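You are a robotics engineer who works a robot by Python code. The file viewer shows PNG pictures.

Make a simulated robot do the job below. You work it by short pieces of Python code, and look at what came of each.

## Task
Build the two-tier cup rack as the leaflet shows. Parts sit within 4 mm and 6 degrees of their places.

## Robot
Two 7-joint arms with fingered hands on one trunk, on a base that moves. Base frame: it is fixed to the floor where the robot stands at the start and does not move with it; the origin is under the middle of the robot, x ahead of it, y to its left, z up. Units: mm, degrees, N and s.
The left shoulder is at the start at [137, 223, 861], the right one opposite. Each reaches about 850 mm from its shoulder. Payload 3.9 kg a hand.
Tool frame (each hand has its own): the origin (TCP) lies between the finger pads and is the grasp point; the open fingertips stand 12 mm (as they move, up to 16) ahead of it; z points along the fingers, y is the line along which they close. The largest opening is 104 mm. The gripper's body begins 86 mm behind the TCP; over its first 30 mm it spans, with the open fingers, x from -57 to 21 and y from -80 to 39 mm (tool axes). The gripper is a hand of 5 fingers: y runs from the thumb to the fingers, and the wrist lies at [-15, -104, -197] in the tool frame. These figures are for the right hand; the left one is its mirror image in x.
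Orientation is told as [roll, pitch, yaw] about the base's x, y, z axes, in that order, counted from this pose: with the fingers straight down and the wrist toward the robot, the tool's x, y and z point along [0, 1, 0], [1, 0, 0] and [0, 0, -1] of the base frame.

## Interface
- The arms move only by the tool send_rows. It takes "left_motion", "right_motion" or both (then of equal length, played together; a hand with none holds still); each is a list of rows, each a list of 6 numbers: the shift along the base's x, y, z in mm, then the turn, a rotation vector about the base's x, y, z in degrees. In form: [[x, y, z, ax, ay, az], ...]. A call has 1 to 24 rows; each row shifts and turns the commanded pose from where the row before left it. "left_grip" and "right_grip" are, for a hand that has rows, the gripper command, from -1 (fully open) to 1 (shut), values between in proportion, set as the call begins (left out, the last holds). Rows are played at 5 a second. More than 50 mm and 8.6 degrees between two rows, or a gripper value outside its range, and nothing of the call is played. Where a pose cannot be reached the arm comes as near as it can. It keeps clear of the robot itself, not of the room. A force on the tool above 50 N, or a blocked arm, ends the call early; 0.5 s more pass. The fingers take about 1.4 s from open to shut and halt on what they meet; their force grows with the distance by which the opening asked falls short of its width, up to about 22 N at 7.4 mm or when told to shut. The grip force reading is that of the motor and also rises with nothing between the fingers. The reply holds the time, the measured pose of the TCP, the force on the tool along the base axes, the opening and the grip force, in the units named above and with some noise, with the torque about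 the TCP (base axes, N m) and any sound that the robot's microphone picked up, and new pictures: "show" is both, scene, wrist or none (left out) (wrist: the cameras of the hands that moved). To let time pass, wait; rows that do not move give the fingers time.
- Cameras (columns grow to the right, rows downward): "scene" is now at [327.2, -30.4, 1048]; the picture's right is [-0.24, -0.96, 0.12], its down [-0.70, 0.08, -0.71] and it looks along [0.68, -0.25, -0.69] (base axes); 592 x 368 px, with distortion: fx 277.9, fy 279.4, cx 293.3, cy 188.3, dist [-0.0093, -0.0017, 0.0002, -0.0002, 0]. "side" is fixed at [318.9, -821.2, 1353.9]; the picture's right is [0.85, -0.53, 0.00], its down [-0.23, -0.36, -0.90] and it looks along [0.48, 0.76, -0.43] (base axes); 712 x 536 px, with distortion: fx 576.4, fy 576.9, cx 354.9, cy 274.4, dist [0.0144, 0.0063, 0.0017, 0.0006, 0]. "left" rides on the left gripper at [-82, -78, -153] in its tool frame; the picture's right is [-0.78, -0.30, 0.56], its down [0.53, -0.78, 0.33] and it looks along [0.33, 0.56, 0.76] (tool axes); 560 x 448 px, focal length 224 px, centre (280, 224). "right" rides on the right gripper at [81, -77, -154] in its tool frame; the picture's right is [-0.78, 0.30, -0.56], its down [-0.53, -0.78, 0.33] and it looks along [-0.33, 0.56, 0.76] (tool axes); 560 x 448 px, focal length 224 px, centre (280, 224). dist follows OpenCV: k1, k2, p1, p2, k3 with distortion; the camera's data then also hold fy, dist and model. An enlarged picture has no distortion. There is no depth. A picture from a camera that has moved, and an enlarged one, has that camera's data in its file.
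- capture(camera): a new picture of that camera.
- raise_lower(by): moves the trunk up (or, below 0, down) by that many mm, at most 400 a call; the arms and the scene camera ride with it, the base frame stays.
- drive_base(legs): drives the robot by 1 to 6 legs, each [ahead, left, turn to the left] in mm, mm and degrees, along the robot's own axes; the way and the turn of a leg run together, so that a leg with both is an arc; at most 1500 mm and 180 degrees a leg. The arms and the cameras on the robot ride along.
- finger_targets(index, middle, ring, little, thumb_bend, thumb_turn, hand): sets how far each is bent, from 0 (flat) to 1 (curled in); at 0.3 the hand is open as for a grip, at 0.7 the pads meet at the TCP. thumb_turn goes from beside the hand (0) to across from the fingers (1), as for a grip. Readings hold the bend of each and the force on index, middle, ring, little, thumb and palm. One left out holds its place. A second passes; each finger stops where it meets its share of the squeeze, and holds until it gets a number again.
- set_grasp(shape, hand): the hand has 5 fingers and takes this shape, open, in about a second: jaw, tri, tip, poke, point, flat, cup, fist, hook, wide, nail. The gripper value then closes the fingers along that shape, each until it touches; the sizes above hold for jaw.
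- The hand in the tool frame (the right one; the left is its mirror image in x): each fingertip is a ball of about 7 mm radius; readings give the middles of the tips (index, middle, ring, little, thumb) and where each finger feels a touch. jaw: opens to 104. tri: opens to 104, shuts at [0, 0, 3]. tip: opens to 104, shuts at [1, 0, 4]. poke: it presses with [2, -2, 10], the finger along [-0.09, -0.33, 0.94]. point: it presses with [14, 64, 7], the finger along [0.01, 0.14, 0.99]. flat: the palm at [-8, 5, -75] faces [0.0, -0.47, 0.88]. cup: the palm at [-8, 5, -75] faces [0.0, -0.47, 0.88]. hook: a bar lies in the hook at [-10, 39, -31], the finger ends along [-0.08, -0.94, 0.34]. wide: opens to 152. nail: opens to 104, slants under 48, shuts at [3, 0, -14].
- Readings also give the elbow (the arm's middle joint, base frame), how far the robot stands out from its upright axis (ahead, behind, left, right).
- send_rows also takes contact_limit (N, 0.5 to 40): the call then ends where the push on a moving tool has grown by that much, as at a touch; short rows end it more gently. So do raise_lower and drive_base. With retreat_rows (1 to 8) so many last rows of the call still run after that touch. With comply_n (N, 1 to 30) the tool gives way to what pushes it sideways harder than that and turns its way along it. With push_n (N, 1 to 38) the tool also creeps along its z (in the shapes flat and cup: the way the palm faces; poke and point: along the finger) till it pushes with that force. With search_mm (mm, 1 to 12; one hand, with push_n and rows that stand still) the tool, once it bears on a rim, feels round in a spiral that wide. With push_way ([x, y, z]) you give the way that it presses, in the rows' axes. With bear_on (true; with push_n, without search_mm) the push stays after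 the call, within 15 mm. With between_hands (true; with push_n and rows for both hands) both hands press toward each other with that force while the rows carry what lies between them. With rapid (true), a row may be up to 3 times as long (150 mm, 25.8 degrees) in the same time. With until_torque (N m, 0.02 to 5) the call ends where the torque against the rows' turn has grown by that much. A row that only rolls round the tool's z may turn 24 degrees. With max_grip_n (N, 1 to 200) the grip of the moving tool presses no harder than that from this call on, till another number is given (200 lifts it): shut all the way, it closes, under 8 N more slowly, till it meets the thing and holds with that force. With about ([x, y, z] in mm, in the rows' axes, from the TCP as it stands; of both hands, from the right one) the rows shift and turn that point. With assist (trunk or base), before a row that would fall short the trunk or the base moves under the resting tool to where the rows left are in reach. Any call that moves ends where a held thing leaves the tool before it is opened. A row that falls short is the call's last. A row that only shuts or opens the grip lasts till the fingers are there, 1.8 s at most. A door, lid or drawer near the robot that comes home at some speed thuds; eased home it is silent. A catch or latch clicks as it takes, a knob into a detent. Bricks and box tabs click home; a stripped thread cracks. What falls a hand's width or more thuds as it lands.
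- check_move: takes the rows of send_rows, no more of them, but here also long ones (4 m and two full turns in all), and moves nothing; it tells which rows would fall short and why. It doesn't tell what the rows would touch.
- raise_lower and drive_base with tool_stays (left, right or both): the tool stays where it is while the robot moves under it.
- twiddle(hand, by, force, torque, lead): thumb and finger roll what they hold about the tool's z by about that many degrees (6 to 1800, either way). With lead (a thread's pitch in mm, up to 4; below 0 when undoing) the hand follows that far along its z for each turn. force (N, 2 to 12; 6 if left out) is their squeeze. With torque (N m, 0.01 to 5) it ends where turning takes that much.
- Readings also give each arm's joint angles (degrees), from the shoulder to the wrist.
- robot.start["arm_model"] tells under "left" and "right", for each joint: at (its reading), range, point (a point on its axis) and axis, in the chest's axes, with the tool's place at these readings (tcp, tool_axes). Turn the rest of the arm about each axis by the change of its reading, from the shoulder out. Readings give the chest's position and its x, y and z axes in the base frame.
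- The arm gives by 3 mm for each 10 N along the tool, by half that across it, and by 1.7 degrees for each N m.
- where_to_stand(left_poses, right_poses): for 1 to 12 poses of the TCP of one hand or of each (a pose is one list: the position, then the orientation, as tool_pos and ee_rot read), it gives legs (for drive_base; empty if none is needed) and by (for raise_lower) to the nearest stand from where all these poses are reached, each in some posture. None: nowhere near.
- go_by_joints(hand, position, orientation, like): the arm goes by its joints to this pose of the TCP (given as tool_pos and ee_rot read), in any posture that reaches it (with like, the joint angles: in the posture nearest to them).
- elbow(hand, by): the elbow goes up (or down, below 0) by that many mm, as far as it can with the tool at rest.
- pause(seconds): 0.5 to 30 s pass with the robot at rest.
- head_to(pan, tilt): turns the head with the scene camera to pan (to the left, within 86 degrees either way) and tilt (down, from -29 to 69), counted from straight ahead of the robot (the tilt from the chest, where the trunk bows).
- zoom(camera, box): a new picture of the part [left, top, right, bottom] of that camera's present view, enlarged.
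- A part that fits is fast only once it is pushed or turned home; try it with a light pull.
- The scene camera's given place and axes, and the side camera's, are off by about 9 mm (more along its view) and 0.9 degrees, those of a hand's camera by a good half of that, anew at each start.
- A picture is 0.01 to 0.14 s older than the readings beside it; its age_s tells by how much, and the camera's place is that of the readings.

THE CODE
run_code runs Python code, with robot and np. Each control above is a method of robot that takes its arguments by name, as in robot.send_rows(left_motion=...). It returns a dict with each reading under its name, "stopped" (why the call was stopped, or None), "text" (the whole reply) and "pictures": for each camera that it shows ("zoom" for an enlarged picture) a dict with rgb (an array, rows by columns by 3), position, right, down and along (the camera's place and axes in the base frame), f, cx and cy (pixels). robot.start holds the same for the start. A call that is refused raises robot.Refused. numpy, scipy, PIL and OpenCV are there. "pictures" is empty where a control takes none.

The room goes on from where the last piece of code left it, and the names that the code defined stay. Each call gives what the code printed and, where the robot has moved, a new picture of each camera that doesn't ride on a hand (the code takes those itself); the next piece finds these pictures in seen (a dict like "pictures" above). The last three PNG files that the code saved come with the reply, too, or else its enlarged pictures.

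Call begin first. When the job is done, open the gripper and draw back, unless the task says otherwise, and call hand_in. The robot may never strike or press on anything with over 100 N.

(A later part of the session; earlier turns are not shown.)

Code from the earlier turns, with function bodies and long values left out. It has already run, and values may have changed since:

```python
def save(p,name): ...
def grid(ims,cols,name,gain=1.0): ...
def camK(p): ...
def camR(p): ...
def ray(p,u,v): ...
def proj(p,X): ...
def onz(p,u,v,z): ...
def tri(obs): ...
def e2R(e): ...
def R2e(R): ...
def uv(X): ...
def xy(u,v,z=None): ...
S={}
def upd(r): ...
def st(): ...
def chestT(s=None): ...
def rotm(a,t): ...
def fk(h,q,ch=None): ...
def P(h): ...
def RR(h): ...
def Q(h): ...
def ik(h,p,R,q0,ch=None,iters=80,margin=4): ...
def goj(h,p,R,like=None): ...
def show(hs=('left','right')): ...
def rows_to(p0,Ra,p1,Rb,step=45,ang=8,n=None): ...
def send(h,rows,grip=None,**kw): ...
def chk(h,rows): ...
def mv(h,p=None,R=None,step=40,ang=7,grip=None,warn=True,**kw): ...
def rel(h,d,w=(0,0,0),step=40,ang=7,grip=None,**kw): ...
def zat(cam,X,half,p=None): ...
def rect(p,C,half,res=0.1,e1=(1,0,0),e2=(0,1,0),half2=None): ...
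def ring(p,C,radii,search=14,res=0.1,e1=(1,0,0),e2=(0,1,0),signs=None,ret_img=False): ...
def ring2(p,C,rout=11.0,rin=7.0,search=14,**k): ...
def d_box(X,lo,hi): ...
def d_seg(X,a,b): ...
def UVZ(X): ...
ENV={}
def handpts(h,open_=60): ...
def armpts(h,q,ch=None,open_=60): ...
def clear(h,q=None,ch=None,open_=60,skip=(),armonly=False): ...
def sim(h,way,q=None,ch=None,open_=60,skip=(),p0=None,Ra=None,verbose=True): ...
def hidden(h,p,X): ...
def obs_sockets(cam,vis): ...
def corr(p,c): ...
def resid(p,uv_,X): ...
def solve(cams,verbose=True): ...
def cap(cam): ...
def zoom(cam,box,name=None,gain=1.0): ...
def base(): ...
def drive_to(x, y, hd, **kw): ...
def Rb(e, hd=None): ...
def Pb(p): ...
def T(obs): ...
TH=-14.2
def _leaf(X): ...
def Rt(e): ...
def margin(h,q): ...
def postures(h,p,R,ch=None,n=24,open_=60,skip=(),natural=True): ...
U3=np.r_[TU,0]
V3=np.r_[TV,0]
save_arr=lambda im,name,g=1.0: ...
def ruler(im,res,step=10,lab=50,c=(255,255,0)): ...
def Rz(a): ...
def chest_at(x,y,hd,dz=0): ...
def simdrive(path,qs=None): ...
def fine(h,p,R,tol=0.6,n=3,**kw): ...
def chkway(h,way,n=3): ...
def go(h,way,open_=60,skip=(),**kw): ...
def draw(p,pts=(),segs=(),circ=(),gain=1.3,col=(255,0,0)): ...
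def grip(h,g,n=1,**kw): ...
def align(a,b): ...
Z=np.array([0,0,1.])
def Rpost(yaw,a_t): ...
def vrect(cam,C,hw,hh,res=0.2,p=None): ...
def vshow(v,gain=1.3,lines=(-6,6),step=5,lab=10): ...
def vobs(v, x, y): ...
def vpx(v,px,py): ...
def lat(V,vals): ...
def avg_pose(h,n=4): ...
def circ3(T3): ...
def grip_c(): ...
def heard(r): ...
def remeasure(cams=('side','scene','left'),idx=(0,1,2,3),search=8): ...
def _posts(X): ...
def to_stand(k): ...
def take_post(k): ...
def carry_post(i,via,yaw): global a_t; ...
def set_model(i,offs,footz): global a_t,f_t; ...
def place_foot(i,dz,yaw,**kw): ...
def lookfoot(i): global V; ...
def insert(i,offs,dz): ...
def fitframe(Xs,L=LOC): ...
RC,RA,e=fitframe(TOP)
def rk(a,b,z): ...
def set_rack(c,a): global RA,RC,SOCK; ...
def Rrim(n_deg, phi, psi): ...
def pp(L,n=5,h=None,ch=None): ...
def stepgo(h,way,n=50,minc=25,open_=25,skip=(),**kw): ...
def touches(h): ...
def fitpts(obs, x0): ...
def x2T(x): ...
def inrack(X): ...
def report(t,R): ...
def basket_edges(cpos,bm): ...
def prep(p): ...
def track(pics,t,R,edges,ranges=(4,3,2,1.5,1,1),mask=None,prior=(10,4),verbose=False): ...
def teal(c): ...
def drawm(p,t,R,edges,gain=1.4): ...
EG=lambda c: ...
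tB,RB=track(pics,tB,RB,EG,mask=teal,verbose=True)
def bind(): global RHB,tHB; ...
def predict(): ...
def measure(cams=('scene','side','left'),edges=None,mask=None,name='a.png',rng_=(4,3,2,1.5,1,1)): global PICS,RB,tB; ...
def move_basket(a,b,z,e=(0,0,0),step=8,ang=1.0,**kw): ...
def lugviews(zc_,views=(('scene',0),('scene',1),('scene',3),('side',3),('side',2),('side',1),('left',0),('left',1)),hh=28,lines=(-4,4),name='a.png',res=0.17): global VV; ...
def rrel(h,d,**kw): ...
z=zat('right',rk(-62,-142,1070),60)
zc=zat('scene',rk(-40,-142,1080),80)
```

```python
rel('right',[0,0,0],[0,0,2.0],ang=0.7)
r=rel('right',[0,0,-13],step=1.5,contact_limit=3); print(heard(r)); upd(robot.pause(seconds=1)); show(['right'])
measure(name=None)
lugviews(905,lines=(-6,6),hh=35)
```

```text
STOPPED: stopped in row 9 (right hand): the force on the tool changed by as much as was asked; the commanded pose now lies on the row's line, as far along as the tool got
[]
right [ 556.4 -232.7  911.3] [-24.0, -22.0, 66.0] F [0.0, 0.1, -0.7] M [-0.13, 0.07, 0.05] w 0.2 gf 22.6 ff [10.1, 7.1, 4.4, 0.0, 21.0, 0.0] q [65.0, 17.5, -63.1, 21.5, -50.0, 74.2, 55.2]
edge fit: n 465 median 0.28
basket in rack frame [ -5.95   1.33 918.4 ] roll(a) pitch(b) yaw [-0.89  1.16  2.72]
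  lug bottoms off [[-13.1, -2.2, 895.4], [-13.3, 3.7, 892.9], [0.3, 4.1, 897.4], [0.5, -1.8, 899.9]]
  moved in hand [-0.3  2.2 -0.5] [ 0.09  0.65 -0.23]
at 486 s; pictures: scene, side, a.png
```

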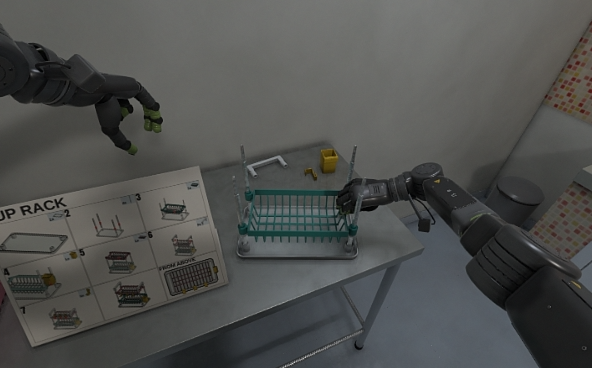

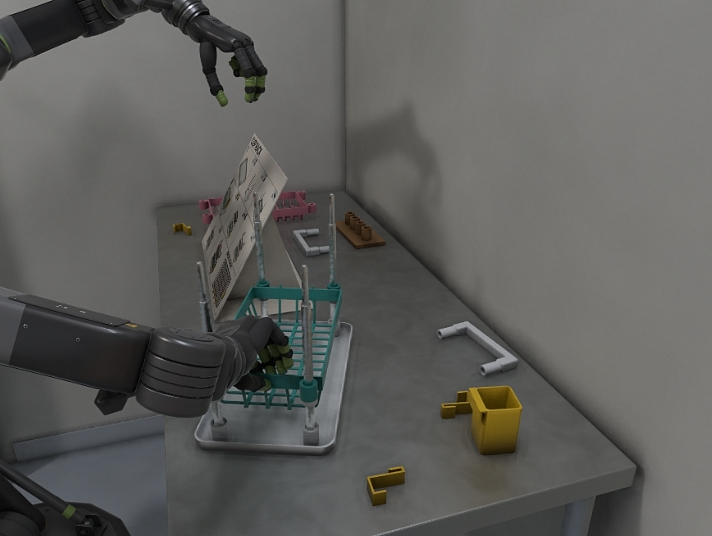

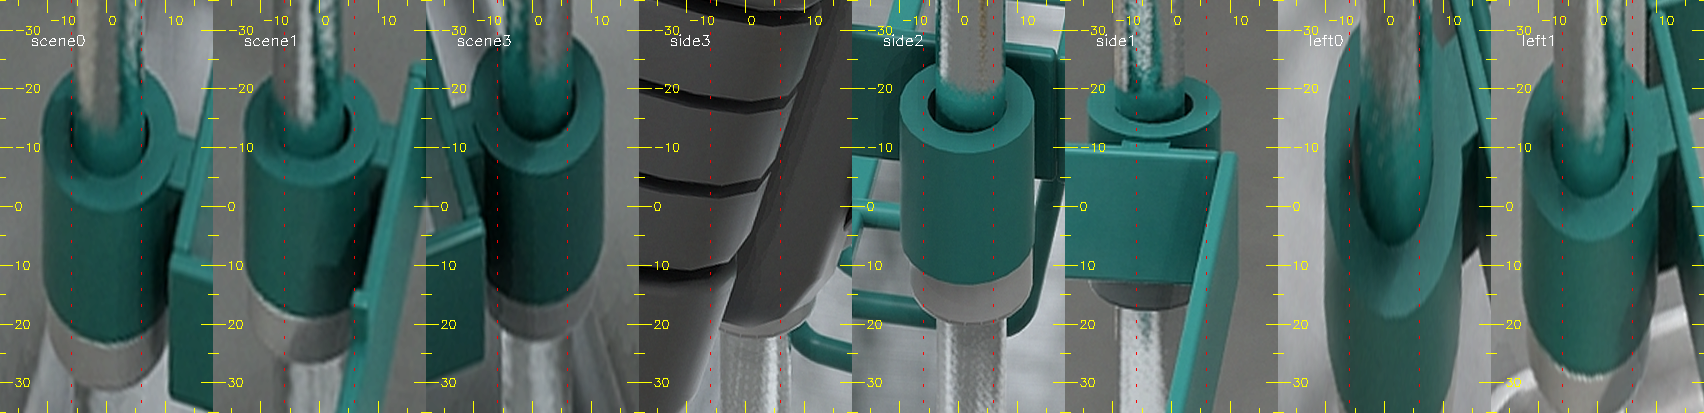

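```python
r=rel('right',[0,0,-5],step=1,contact_limit=5); print(heard(r)); r=upd(robot.pause(seconds=1)); print(heard(r)); show(['right'])
rel('right',[0,0,1.5])
r=grip('right',0.7); print(heard(r)); r=grip('right',0.45); print(heard(r)); st(); show(['right'])
lugviews(905,lines=(-6,6),hh=35)
z=zat('right',rk(-62,-142,990),90); zc=zat('scene',rk(-40,-142,980),100)
grid([z['rgb'],zc['rgb']],2,'b.png',1.4)
```

```text
STOPPED: stopped in row 4 (right hand): the force on the tool changed by as much as was asked; the commanded pose now lies on the row's line, as far along as the tool got
[]
[]
right [ 556.4 -232.4  911. ] [-24.0, -22.2, 66.0] F [1.8, -0.2, 1.7] M [-0.16, 0.04, 0.07] w 0.2 gf 22.3 ff [10.6, 6.7, 4.3, 0.1, 20.4, 0.1] q [64.9, 17.7, -63.1, 21.8, -50.0, 74.1, 55.2]
[]
[]
right [ 554.9 -230.7  913.3] [-24.0, -22.2, 65.9] F [-0.4, -0.5, -0.2] M [0.0, -0.03, 0.04] w 28.4 gf 0.1 ff [0.1, 0.0, 0.1, 0.0, 0.1, 0.0] q [64.6, 18.2, -63.0, 22.7, -49.9, 73.8, 55.6]
at 492 s; pictures: scene, side, a.png, b.png
```

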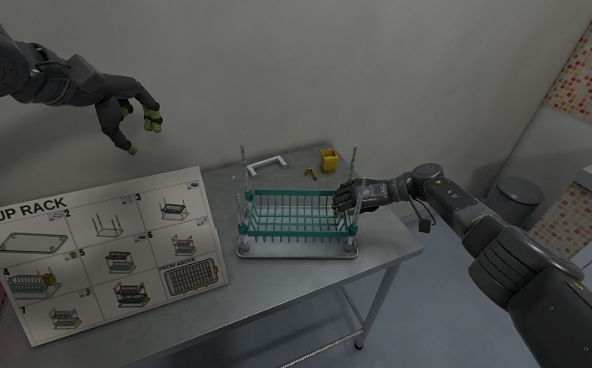

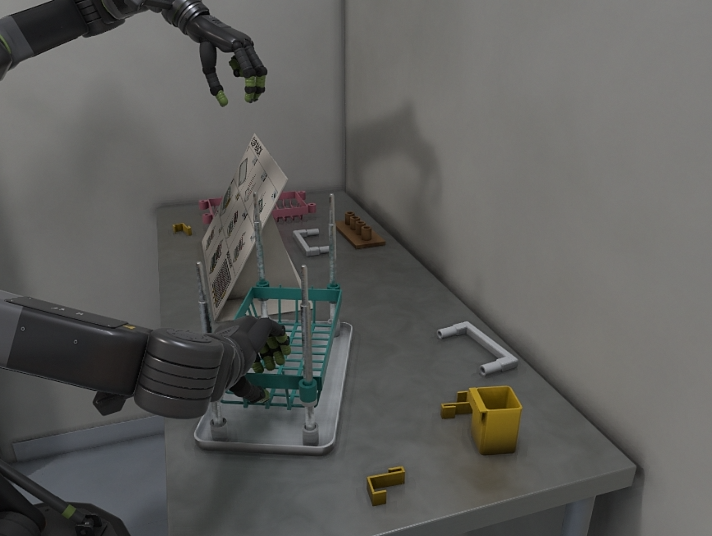

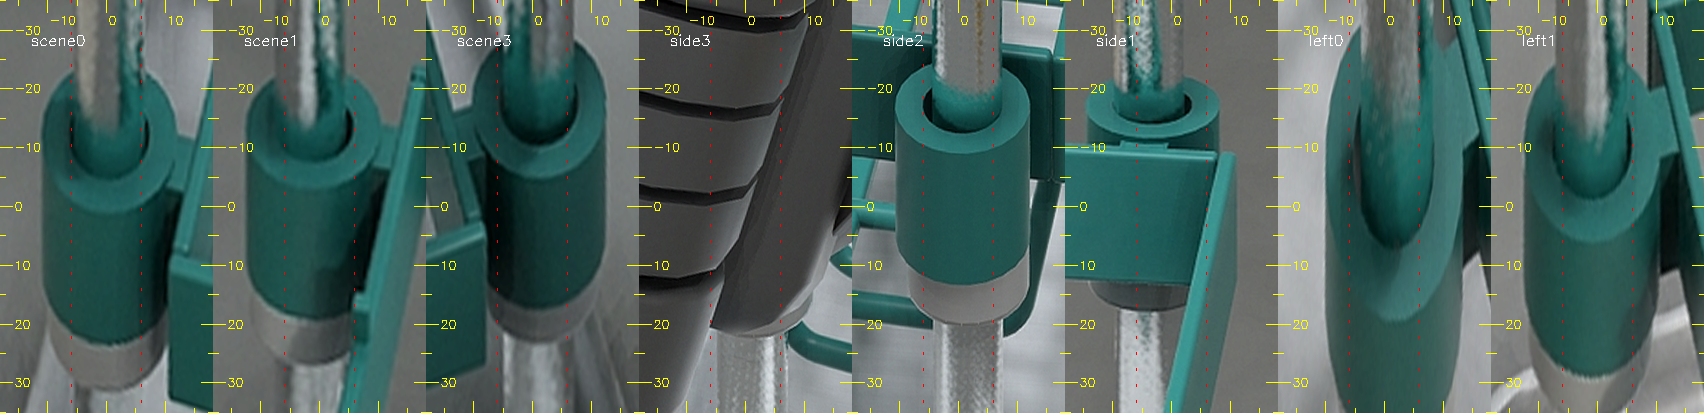

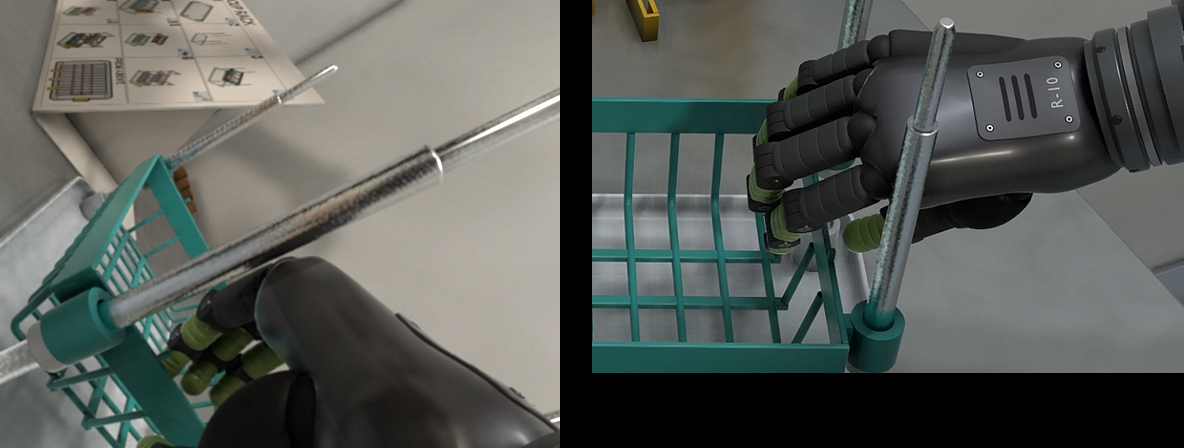

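```python
rrel('right',[6,0,4],step=3,contact_limit=2)
rrel('right',[0,0,32],step=5,contact_limit=2)
rrel('right',[0,-110,25],step=10,contact_limit=2)
st(); show(['right'])
mv('right',rk(-40,-300,1130),RR('right'),warn=False); st()
r=upd(robot.head_to(pan=-8,tilt=42)); st()
tB,RB=rk(-1,0.7,921),Rz(RA+1.0); bind(); measure(cams=('scene','side','left','right'))
```

```text
right [ 506.7 -302.7  968.9] [-23.9, -22.2, 65.7] F [0.0, -0.7, -0.5] M [0.03, -0.01, 0.03] w 28.5 gf 0.0 ff [0.1, 0.1, 0.1, 0.0, 0.1, 0.0] q [73.4, 19.2, -66.0, 6.9, -47.0, 88.3, 50.9]
edge fit: n 1233 median 0.21
basket in rack frame [ -1.1   -0.5  921.76] roll(a) pitch(b) yaw [-0.06 -0.14  0.81]
  lug bottoms off [[-3.1, -1.4, 899.5], [-3.1, 0.3, 899.8], [1.0, 0.4, 900.1], [1.0, -1.4, 899.8]]
  moved in hand [-0.8 -0.9  0.8] [-0.13 -0.07 -0.19]
at 504 s; pictures: scene, side, a.png
```

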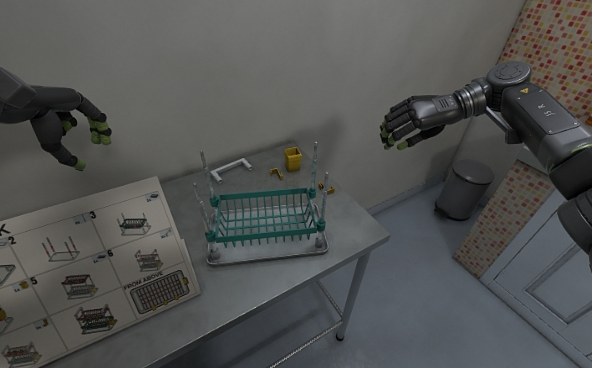

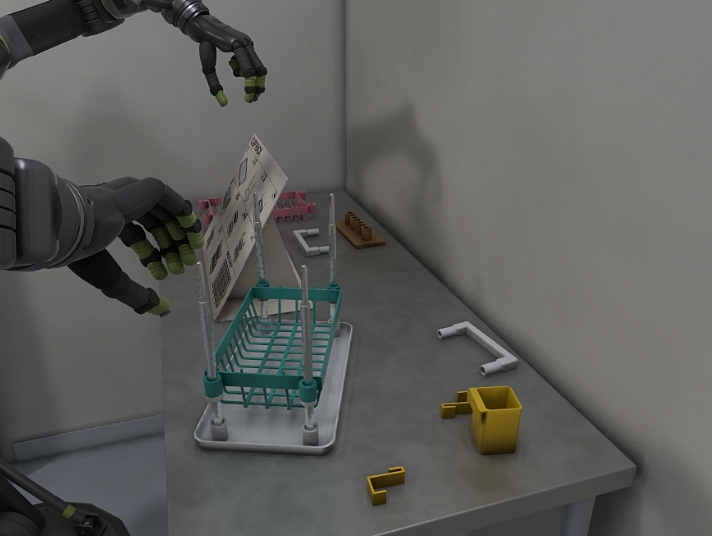

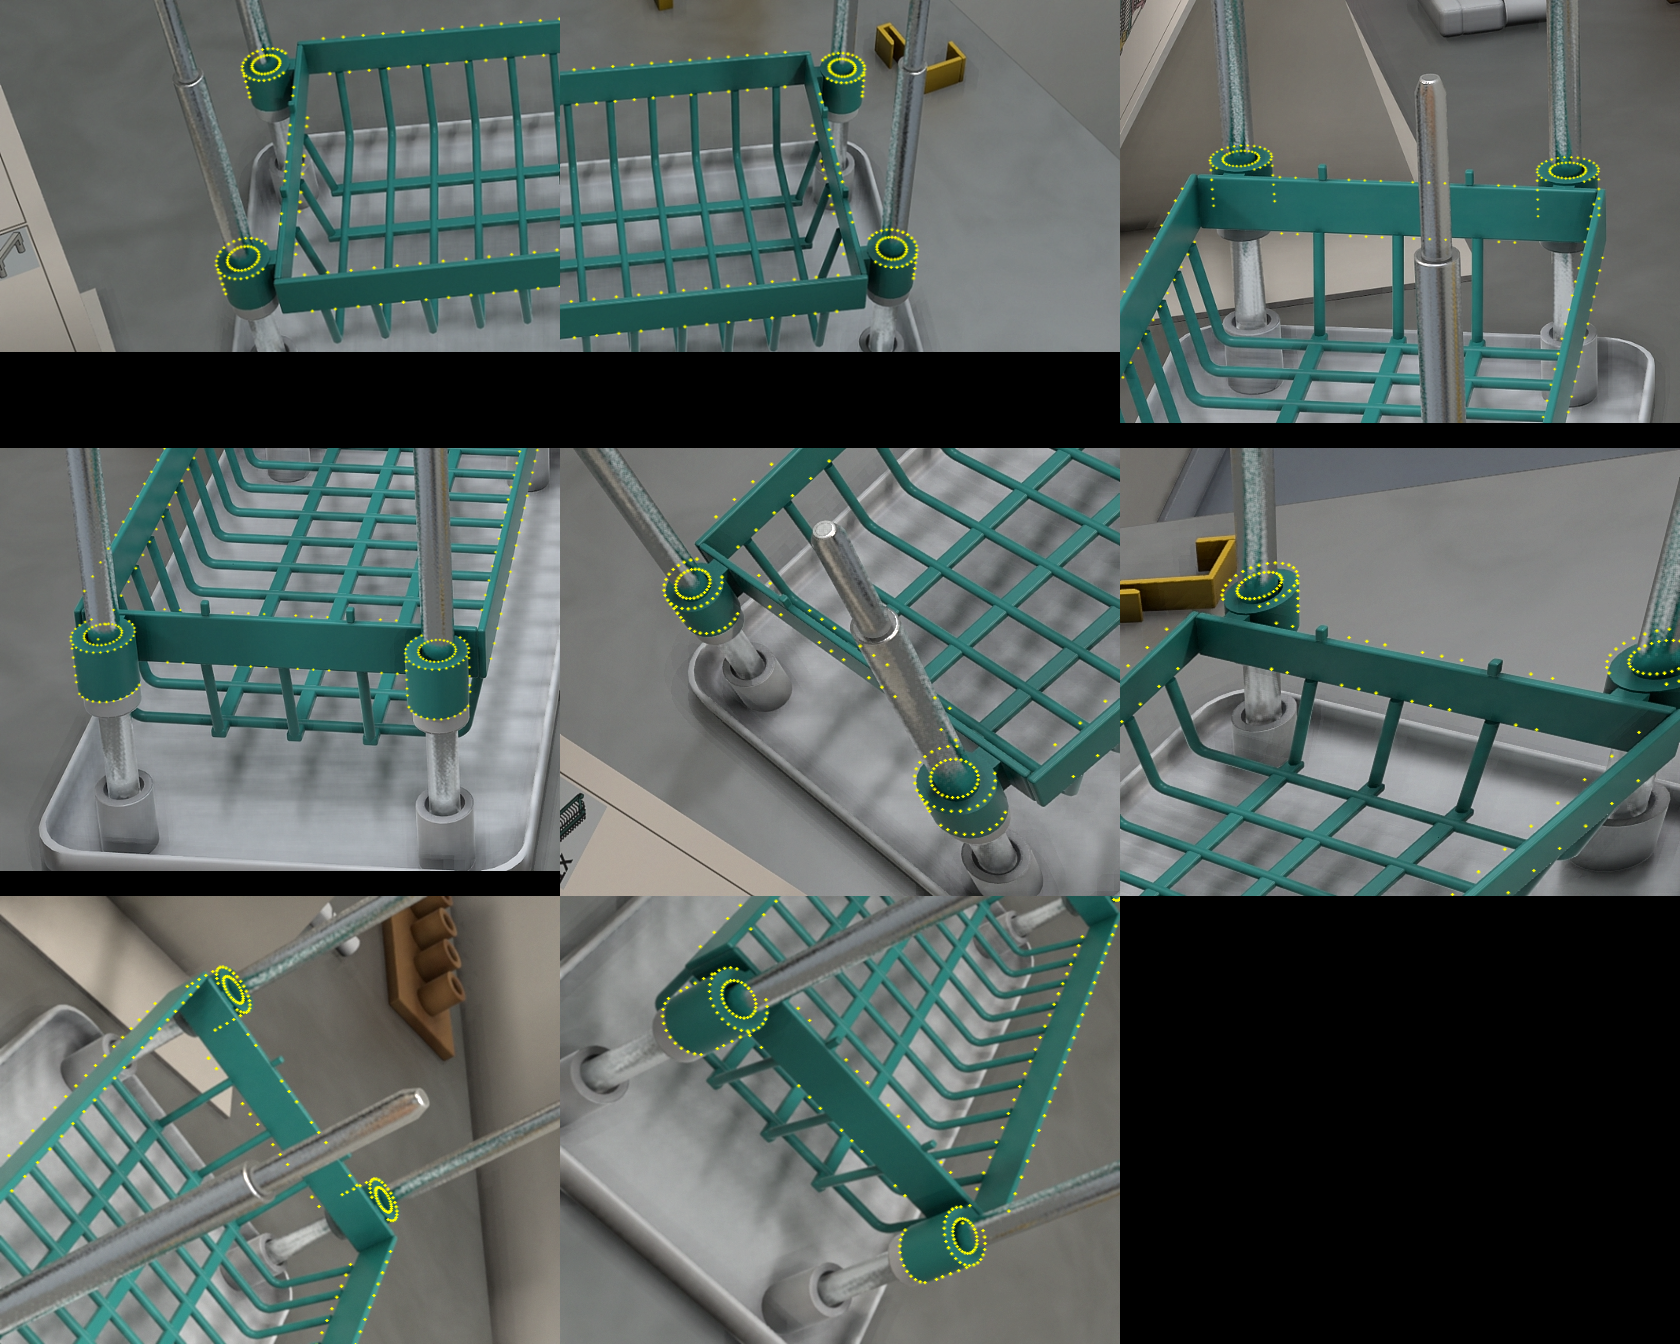

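```python
set_rack(rk(-1.1,-0.3,0)[:2],RA+0.85); GREEN=(rk(0,0,921.7),Rz(RA))
def _green(X):
    L=(np.atleast_2d(X)-np.r_[RC,0])@Rz(RA); return d_box(L,np.array([-78,-129,822]),np.array([78,129,922]))
ENV['green']=_green
CUP0=xy(425,75,865)
zs_=zat('side',CUP0,65); zc=zat('scene',CUP0,80); w=cap('right'); save(w,'b.png')
grid([zs_['rgb'],zc['rgb']],2,'a.png',1.4)
show()
```

```text
left [ 700.4  156.2 1214.6] [0.3, -10.2, -52.6] F [0.3, 0.4, 0.7] M [-0.04, 0.05, 0.02] w 43.3 gf 0.1 ff [0.1, 0.0, 0.0, 0.0, 0.0, 0.1] q [126.8, 64.0, -111.6, 110.5, 82.7, -55.3, 36.0]
right [ 421.4 -345.  1130.6] [-23.8, -22.3, 65.8] F [0.8, -0.4, 0.0] M [-0.02, 0.01, -0.01] w 28.5 gf 0.2 ff [0.0, 0.1, 0.1, 0.0, 0.1, 0.0] q [78.8, 43.6, -59.4, 42.3, -49.3, 91.3, 74.5]
at 504 s; pictures: b.png, a.png
```

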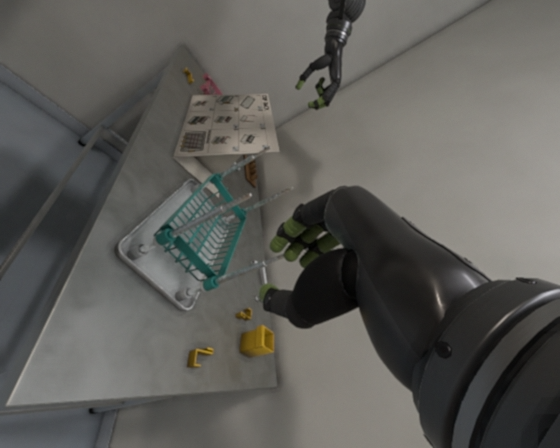

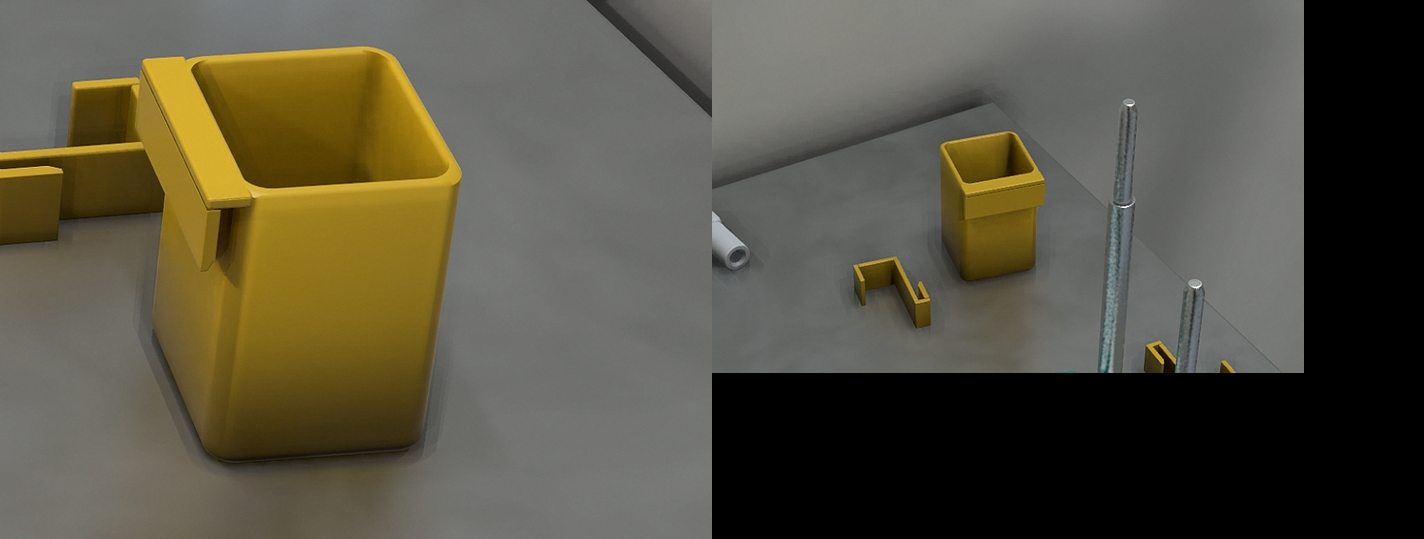

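```python
mv('left',Pb([430,250,1280]),Rb([0,-20,0]),warn=False)
mv('right',Pb([450,-400,1250]),Rb([-10,-20,60]),warn=False)
drive_to(*xy(-520,330),RA)
L=postures('right',Pb([480,-300,1230]),Rb([0,-20,0])); pp(L,3)
q=min(L,key=lambda o:np.abs(o[0]-[80,55,-45,115,55,-88,42]).sum())[0]
goj('right',Pb([480,-300,1230]),Rb([0,-20,0]),q)
L=postures('left',Pb([460,240,1230]),Rb([0,-20,0])); q=min(L,key=lambda o:np.abs(o[0]-[80,50,-45,115,55,-88,42]).sum())[0]
goj('left',Pb([460,240,1230]),Rb([0,-20,0]),q)
show()
standC=(*xy(-295,-40),TH+55)
simdrive([(*xy(-480,-40),RA),(*xy(-480,-40),TH+55),standC])
```

```text
base [-39.6  61.3 -37.2] uv [-515.79  336.04] out [499.0, 312.0, 586.0, 610.0]
   [ 71.  67. -44. 123.  56. -81.  47.] margin 21 clear 447 posts 
   [ 61.  61. -29. 123.  53. -87.  42.] margin 21 clear 447 posts 
   [  73.   68.  -45.  123. -124.   80. -132.] margin 21 clear 447 posts 
left [ 472.1  -26.1 1229.4] [-0.1, -20.0, -37.3] F [-0.1, -0.3, -0.3] M [0.01, 0.04, 0.01] w 43.3 gf 0.2 ff [0.0, 0.1, 0.0, 0.0, 0.0, 0.0] q [90.7, 62.7, -61.2, 127.5, 57.5, -85.7, 59.4]
right [ 161.2 -467.4 1232. ] [0.0, -19.9, -37.1] F [-0.6, 0.2, -0.5] M [-0.01, 0.0, -0.02] w 28.4 gf 0.0 ff [0.0, 0.1, 0.0, 0.0, 0.0, 0.0] q [91.2, 70.8, -63.3, 121.8, 61.0, -76.6, 50.5]
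drive clearance {('left', 'posts'): (147, 27), ('right', 'posts'): (113, 27)}
at 518 s; pictures: scene, side
```

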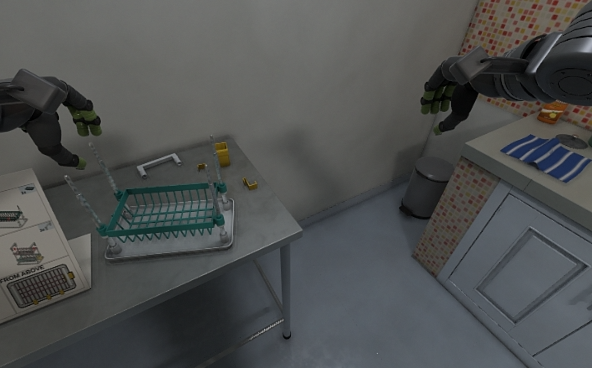

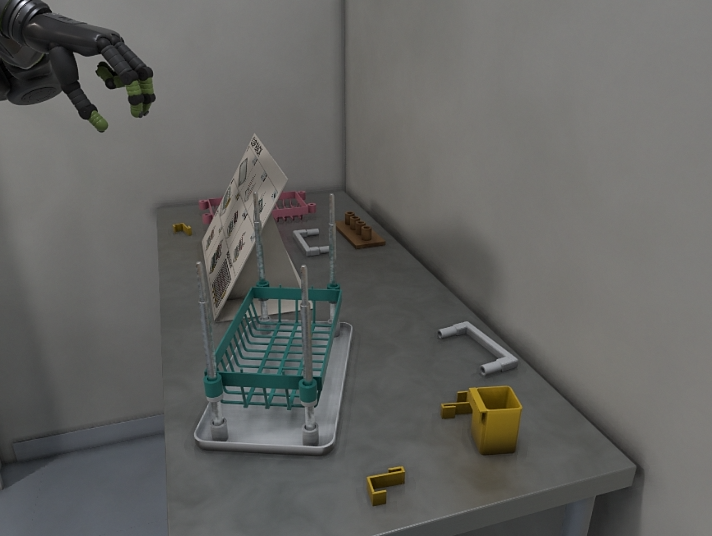

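```python
w=cap('scene')
print(uv(onz(w,413,255,0)),uv(onz(w,530,365,0)))
for z_ in(850,900,950): print(z_,uv(onz(w,465,143,z_)),uv(onz(w,590,208,z_)))
print('bin',uv(onz(w,415,215,0)))
r=upd(robot.head_to(pan=-60,tilt=25)); w2=cap('scene')
```

```text
[  56.57 -870.03    0.  ] [-643.99 -876.74    0.  ]
850 [  34.46 -785.57  850.  ] [-388.29 -799.88  850.  ]
900 [  -4.91 -696.06  900.  ] [-392.41 -709.18  900.  ]
950 [ -44.28 -606.54  950.  ] [-396.53 -618.47  950.  ]
bin [  285.85 -1143.76     0.  ]
at 519 s; pictures: scene, side
```

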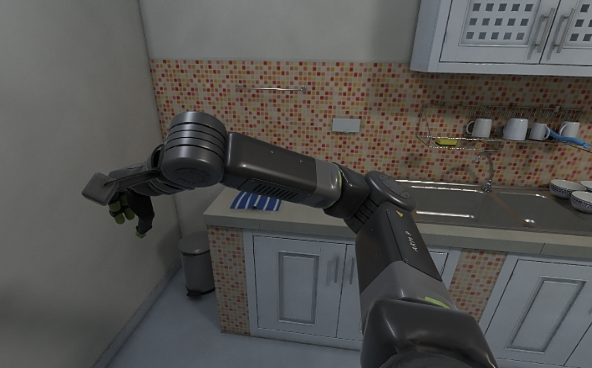

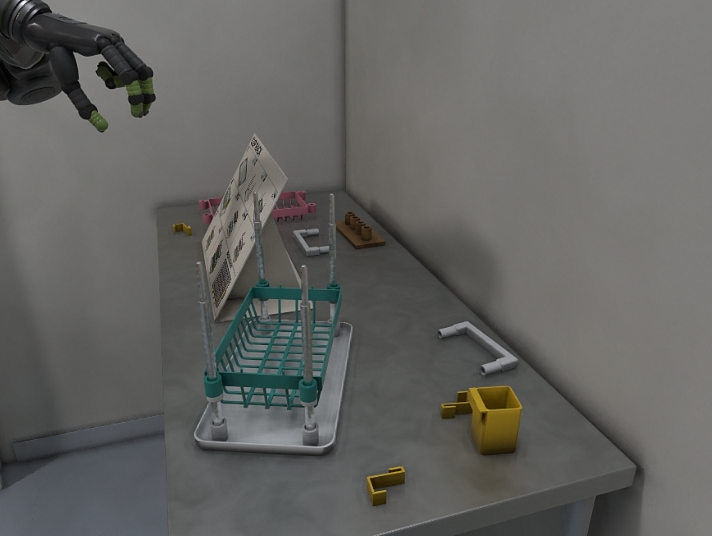

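```python
ENV['counter']=lambda X:d_box(UVZ(X),np.array([-2000,-1500,0]),np.array([70,-810,900]))
simdrive([(*base()[:2],TH+55),(*xy(-480,-40),TH+55),standC])
drive_to(*xy(-480,-40),TH+55)
drive_to(*standC)
r=upd(robot.head_to(pan=-35,tilt=45))
way=[(xy(250,-40,1160),Rt([0,-10,60])),(xy(370,-30,1010),Rt([0,-5,60]))]
sim('right',way,open_=22); print(clear('left'))
if chkway('right',way): go('right',way,open_=22)
st(); w=cap('right'); save(w,'a.png'); zr1=zat('right',CUP0,70,w); save(zr1,'b.png')
```

```text
drive clearance {('right', 'posts'): (113, 27)}
base [-103.1 -319.7   40.7] uv [-483.89  -48.9 ] out [525.0, 327.0, 578.0, 601.0]
base [  77.6 -362.8   40.4] uv [-298.14  -46.35] out [526.0, 326.0, 577.0, 601.0]
sim right err 0.0 q [ 79.  98. -89.  99.  95. -38.  -7.] {}
{'table': (458, 27), 'wall': (752, 23), 'wallL': (781, 26), 'leaflet': (454, 23), 'stand': (763, 23), 'posts': (383, 10), 'green': (462, 27), 'counter': (892, 0)}
check: every row is in reach
 at [ 252.  -40. 1159.] elbow [  75. -436. 1269.] {}
 at [ 371.  -30. 1008.] elbow [ 140. -374. 1267.] {}
at 533 s; pictures: scene, side, a.png, b.png
```

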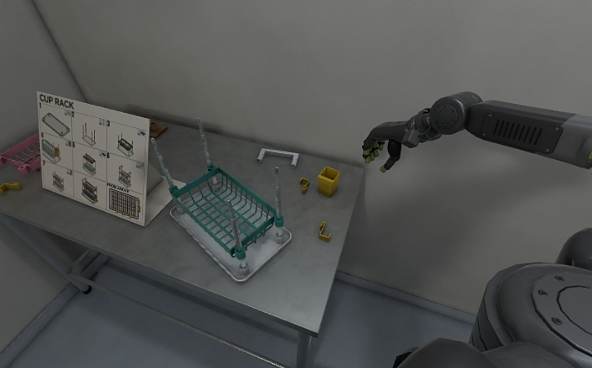

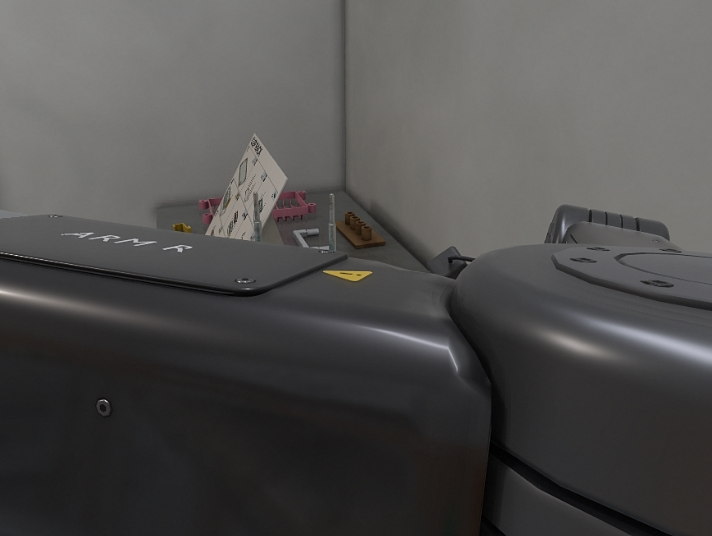

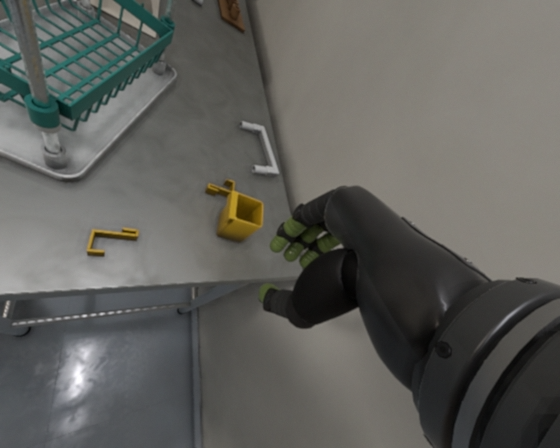

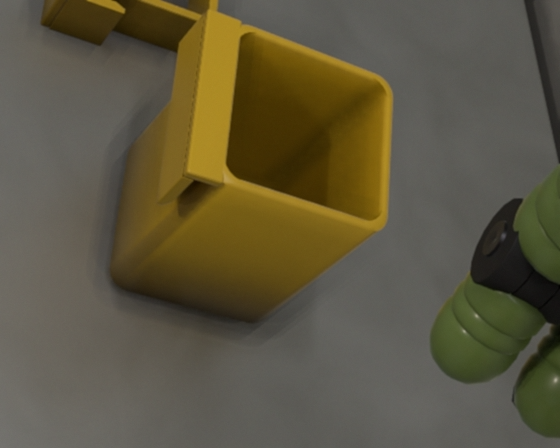

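```python
ENV['sidecam']=lambda X:np.linalg.norm(np.atleast_2d(X)-np.array([318.9,-821.2,1353.9]),axis=1)-30
A_=T([(zs_,208,200),(zr1,186,172),(zc,332,180)]);B_=T([(zs_,143,60),(zr1,209,12),(zc,254,193)]);print(A_,B_)
print('lip bottom',T([(zs_,203,270),(zr1,160,202),(zc,332,205)]))
zt=(A_[0][2]+B_[0][2])/2
zh3=zat('right',xy(410,150,835),60,w); zh2r=zat('right',xy(250,45,835),55,w); zhd1=zat('right',xy(520,290,835),100,w)
ims=[ruler(rect(zr1,xy(425,75,zt),40,0.125,-V3,-U3),0.125,5,10),ruler(rect(zh2r,xy(245,45,840),40,0.125,-V3,-U3),0.125,5,10),ruler(rect(zh3,xy(405,155,840),40,0.125,-V3,-U3),0.125,5,10)]
grid(ims,3,'a.png',1.3)
```

```text
(array([ 769.4, -414.3,  893.6]), array([385.1,  73.4, 893.6]), [0.7, 0.9, 0.4]) (array([ 791.3, -370.9,  894.1]), array([395.7, 120.9, 894.1]), [0.8, 1.1, 0.5])
lip bottom (array([ 769.7, -414.7,  875.5]), array([385.6,  73.2, 875.5]), [0.6, 0.4, 0.4])
at 533 s; pictures: a.png
```

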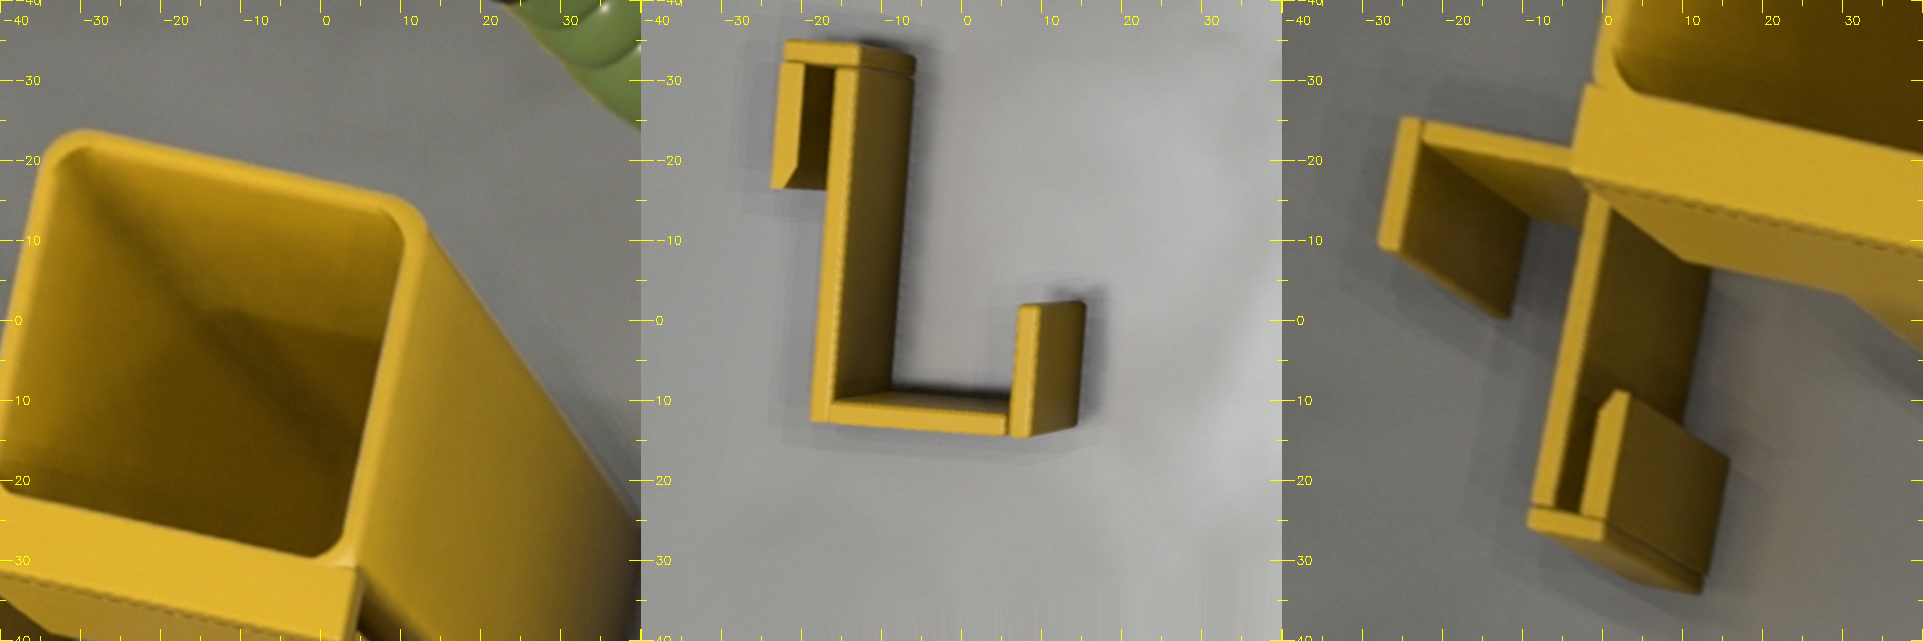

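```python
upd(robot.set_grasp(shape='tri',hand='right')); grip('right',-0.5); st(); print(S['right_grip_width'])
cupc=xy(420.3,90.5,881.5); R1=Rt([0,0,77.4]); R2_=Rt([0,0,-22.7]); cup2=xy(410,75,881.5)
way=[(cupc+[0,0,70],R1),(cupc,R1),(cupc+[0,0,14],R1),(cup2+[0,0,14],Rt([0,0,27])),(cup2+[0,0,14],R2_),(cup2,R2_)]
sim('right',way,open_=46); chkway('right',way)
stepgo('right',way[:1],n=80,open_=46); fine('right',*way[0],tol=1.2,n=1)
stepgo('right',way[1:2],n=80,open_=46,step=12,contact_limit=3); fine('right',cupc,R1,tol=1.0,n=1); print(P('right')-cupc)
save(zat('right',P('right'),70),'a.png')
grip('right',-0.1,max_grip_n=10); grip('right',1.0,n=3,max_grip_n=10); st(); show(['right']); print(touches('right'))
save(zat('right',P('right'),70),'b.png')
```

```text
79.5
sim right err 0.001 q [ 73.  55. -97.  73.  49. -75. 109.] {'table': (47, 24), 'wall': (84, 22), 'posts': (75, 9), 'sidecam': (64, 4)}
check: every row is in reach
 at [423.  92. 951.] elbow [ 206. -221. 1218.] q [ 70.  68. -83.  63. 112. -45. -39.] {'wall': (86, 22)}
 at [421.  91. 883.] elbow [ 206. -208. 1193.] q [ 64.  63. -85.  56. 120. -38. -48.] {'table': (50, 24), 'wall': (87, 22)}
[ 0.64 -1.03 -0.5 ]
right [ 808.2 -407.4  881.1] [0.0, -0.2, 63.6] F [-0.4, 0.6, 0.3] M [-0.04, 0.02, 0.04] w 44.7 gf 10.0 ff [4.7, 4.7, 0.0, 0.0, 9.3, 0.0] q [64.0, 63.2, -85.0, 56.2, 119.8, -39.0, -48.9]
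[[418.6, 116.3, 877.3], [434.3, 112.6, 877.2], None, None, [415.4, 65.4, 878.6]]
at 549 s; pictures: scene, side, a.png, b.png
```

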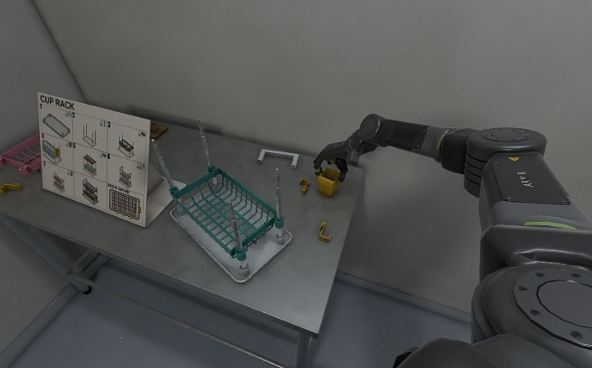

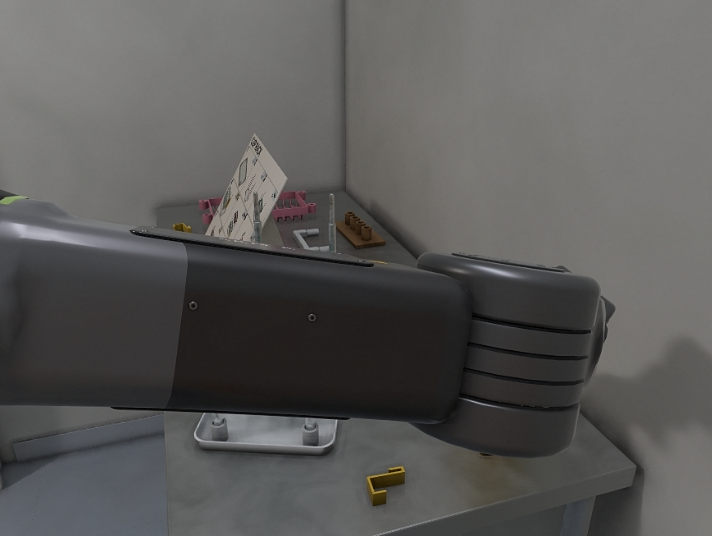

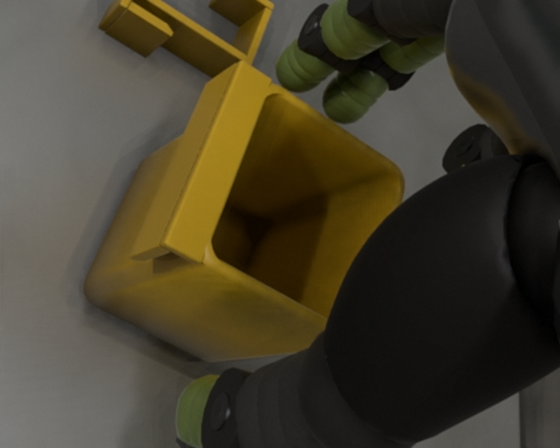

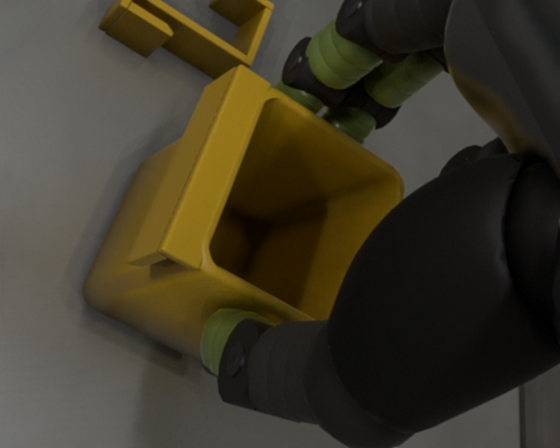

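```python
ok=stepgo('right',way[2:3],step=4,open_=30) and stepgo('right',way[3:5],step=10,ang=4,open_=30)
if ok:
    fine('right',cup2+[0,0,8],R2_,tol=1.2,n=1)
    r=rel('right',[0,0,-12],step=1.5,contact_limit=1.5); st(); show(['right'])
    grip('right',-0.1); grip('right',-0.4); st()
    rel('right',[0,0,80],step=10); st()
zr1=zat('right',cup2,70); zc=zat('scene',cup2,70); grid([zr1['rgb'],zc['rgb']],2,'a.png',1.3)
```

```text
at [420.  91. 895.] elbow [ 205. -214. 1198.] q [ 66.  65. -86.  59. 117. -40. -45.] {'table': (62, 24)}
 at [410.  76. 894.] elbow [ 207. -232. 1222.] q [ 73.  69. -98.  82.  49. -42.  66.] {'table': (61, 24)}
 at [411.  75. 896.] elbow [ 211. -165. 1203.] q [ 71.  56. -92.  75.  47. -78. 108.] {'table': (64, 24), 'posts': (73, 9)}
STOPPED: stopped in row 7 (right hand): the force on the tool changed by as much as was asked; the commanded pose now lies on the row's line, as far along as the tool got
right [ 793.6 -418.5  881.1] [0.0, 0.0, -36.9] F [0.5, -0.5, -0.8] M [-0.01, -0.02, 0.01] w 44.4 gf 9.8 ff [5.1, 4.7, 0.0, 0.0, 9.8, 0.0] q [71.9, 55.8, -96.1, 73.6, 47.7, -75.5, 109.2]
at 569 s; pictures: scene, side, a.png
```

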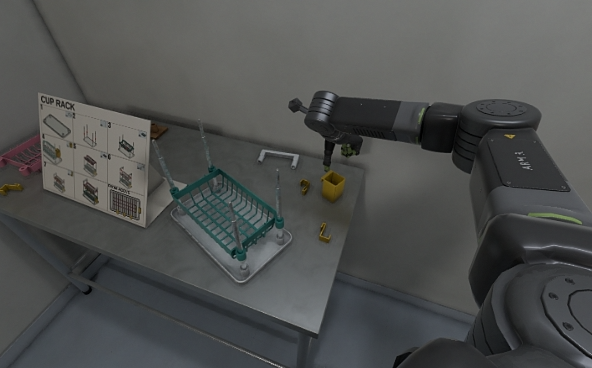

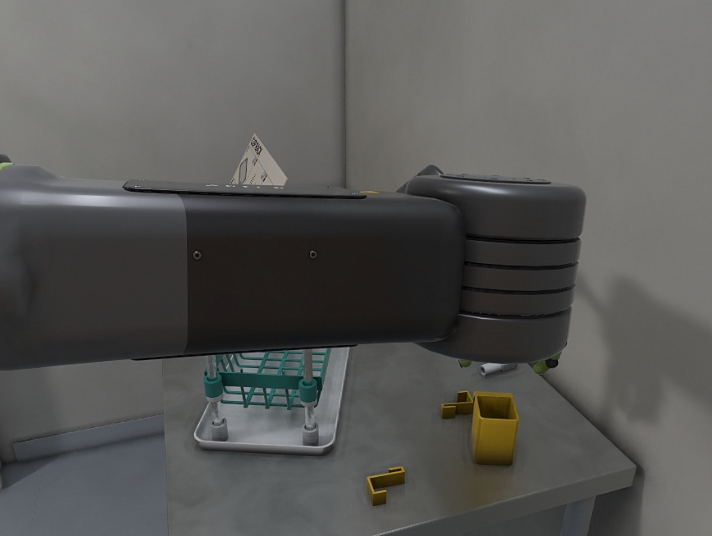

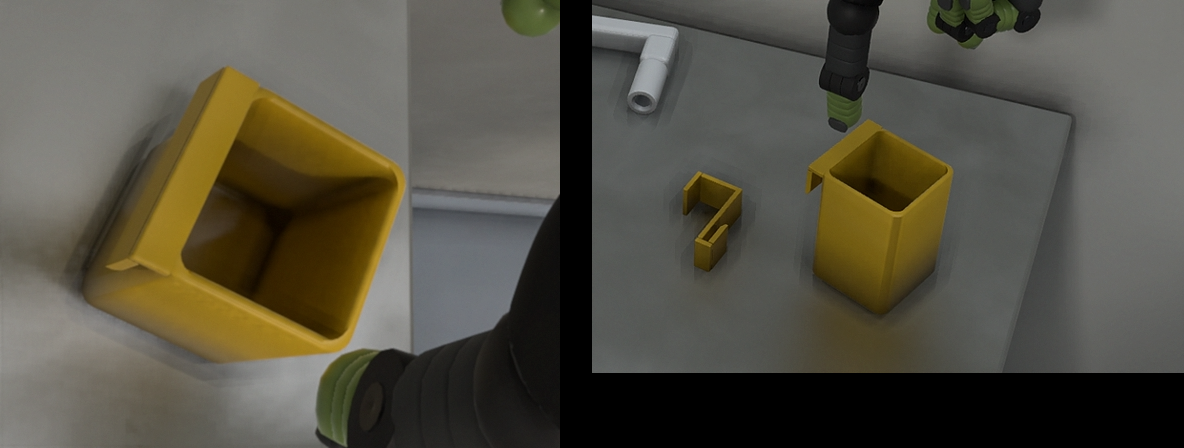

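```python
A3=Rz(RA)@np.array([1,0,0.]); B3=Rz(RA)@np.array([0,1,0.])
ims=[ruler(rect(zr1,xy(410,75,894),42,0.125,A3,-B3),0.125,2,10),ruler(rect(zc,xy(410,75,894),42,0.125,A3,-B3),0.125,2,10),ruler(rect(PICS[3],rk(0,-128,915),42,0.125,A3,-Z,20),0.125,2,10)]
grid(ims[:2],2,'a.png',1.3); grid(ims[2:],1,'b.png',1.5)
```

```text
at 569 s; pictures: a.png, b.png
```

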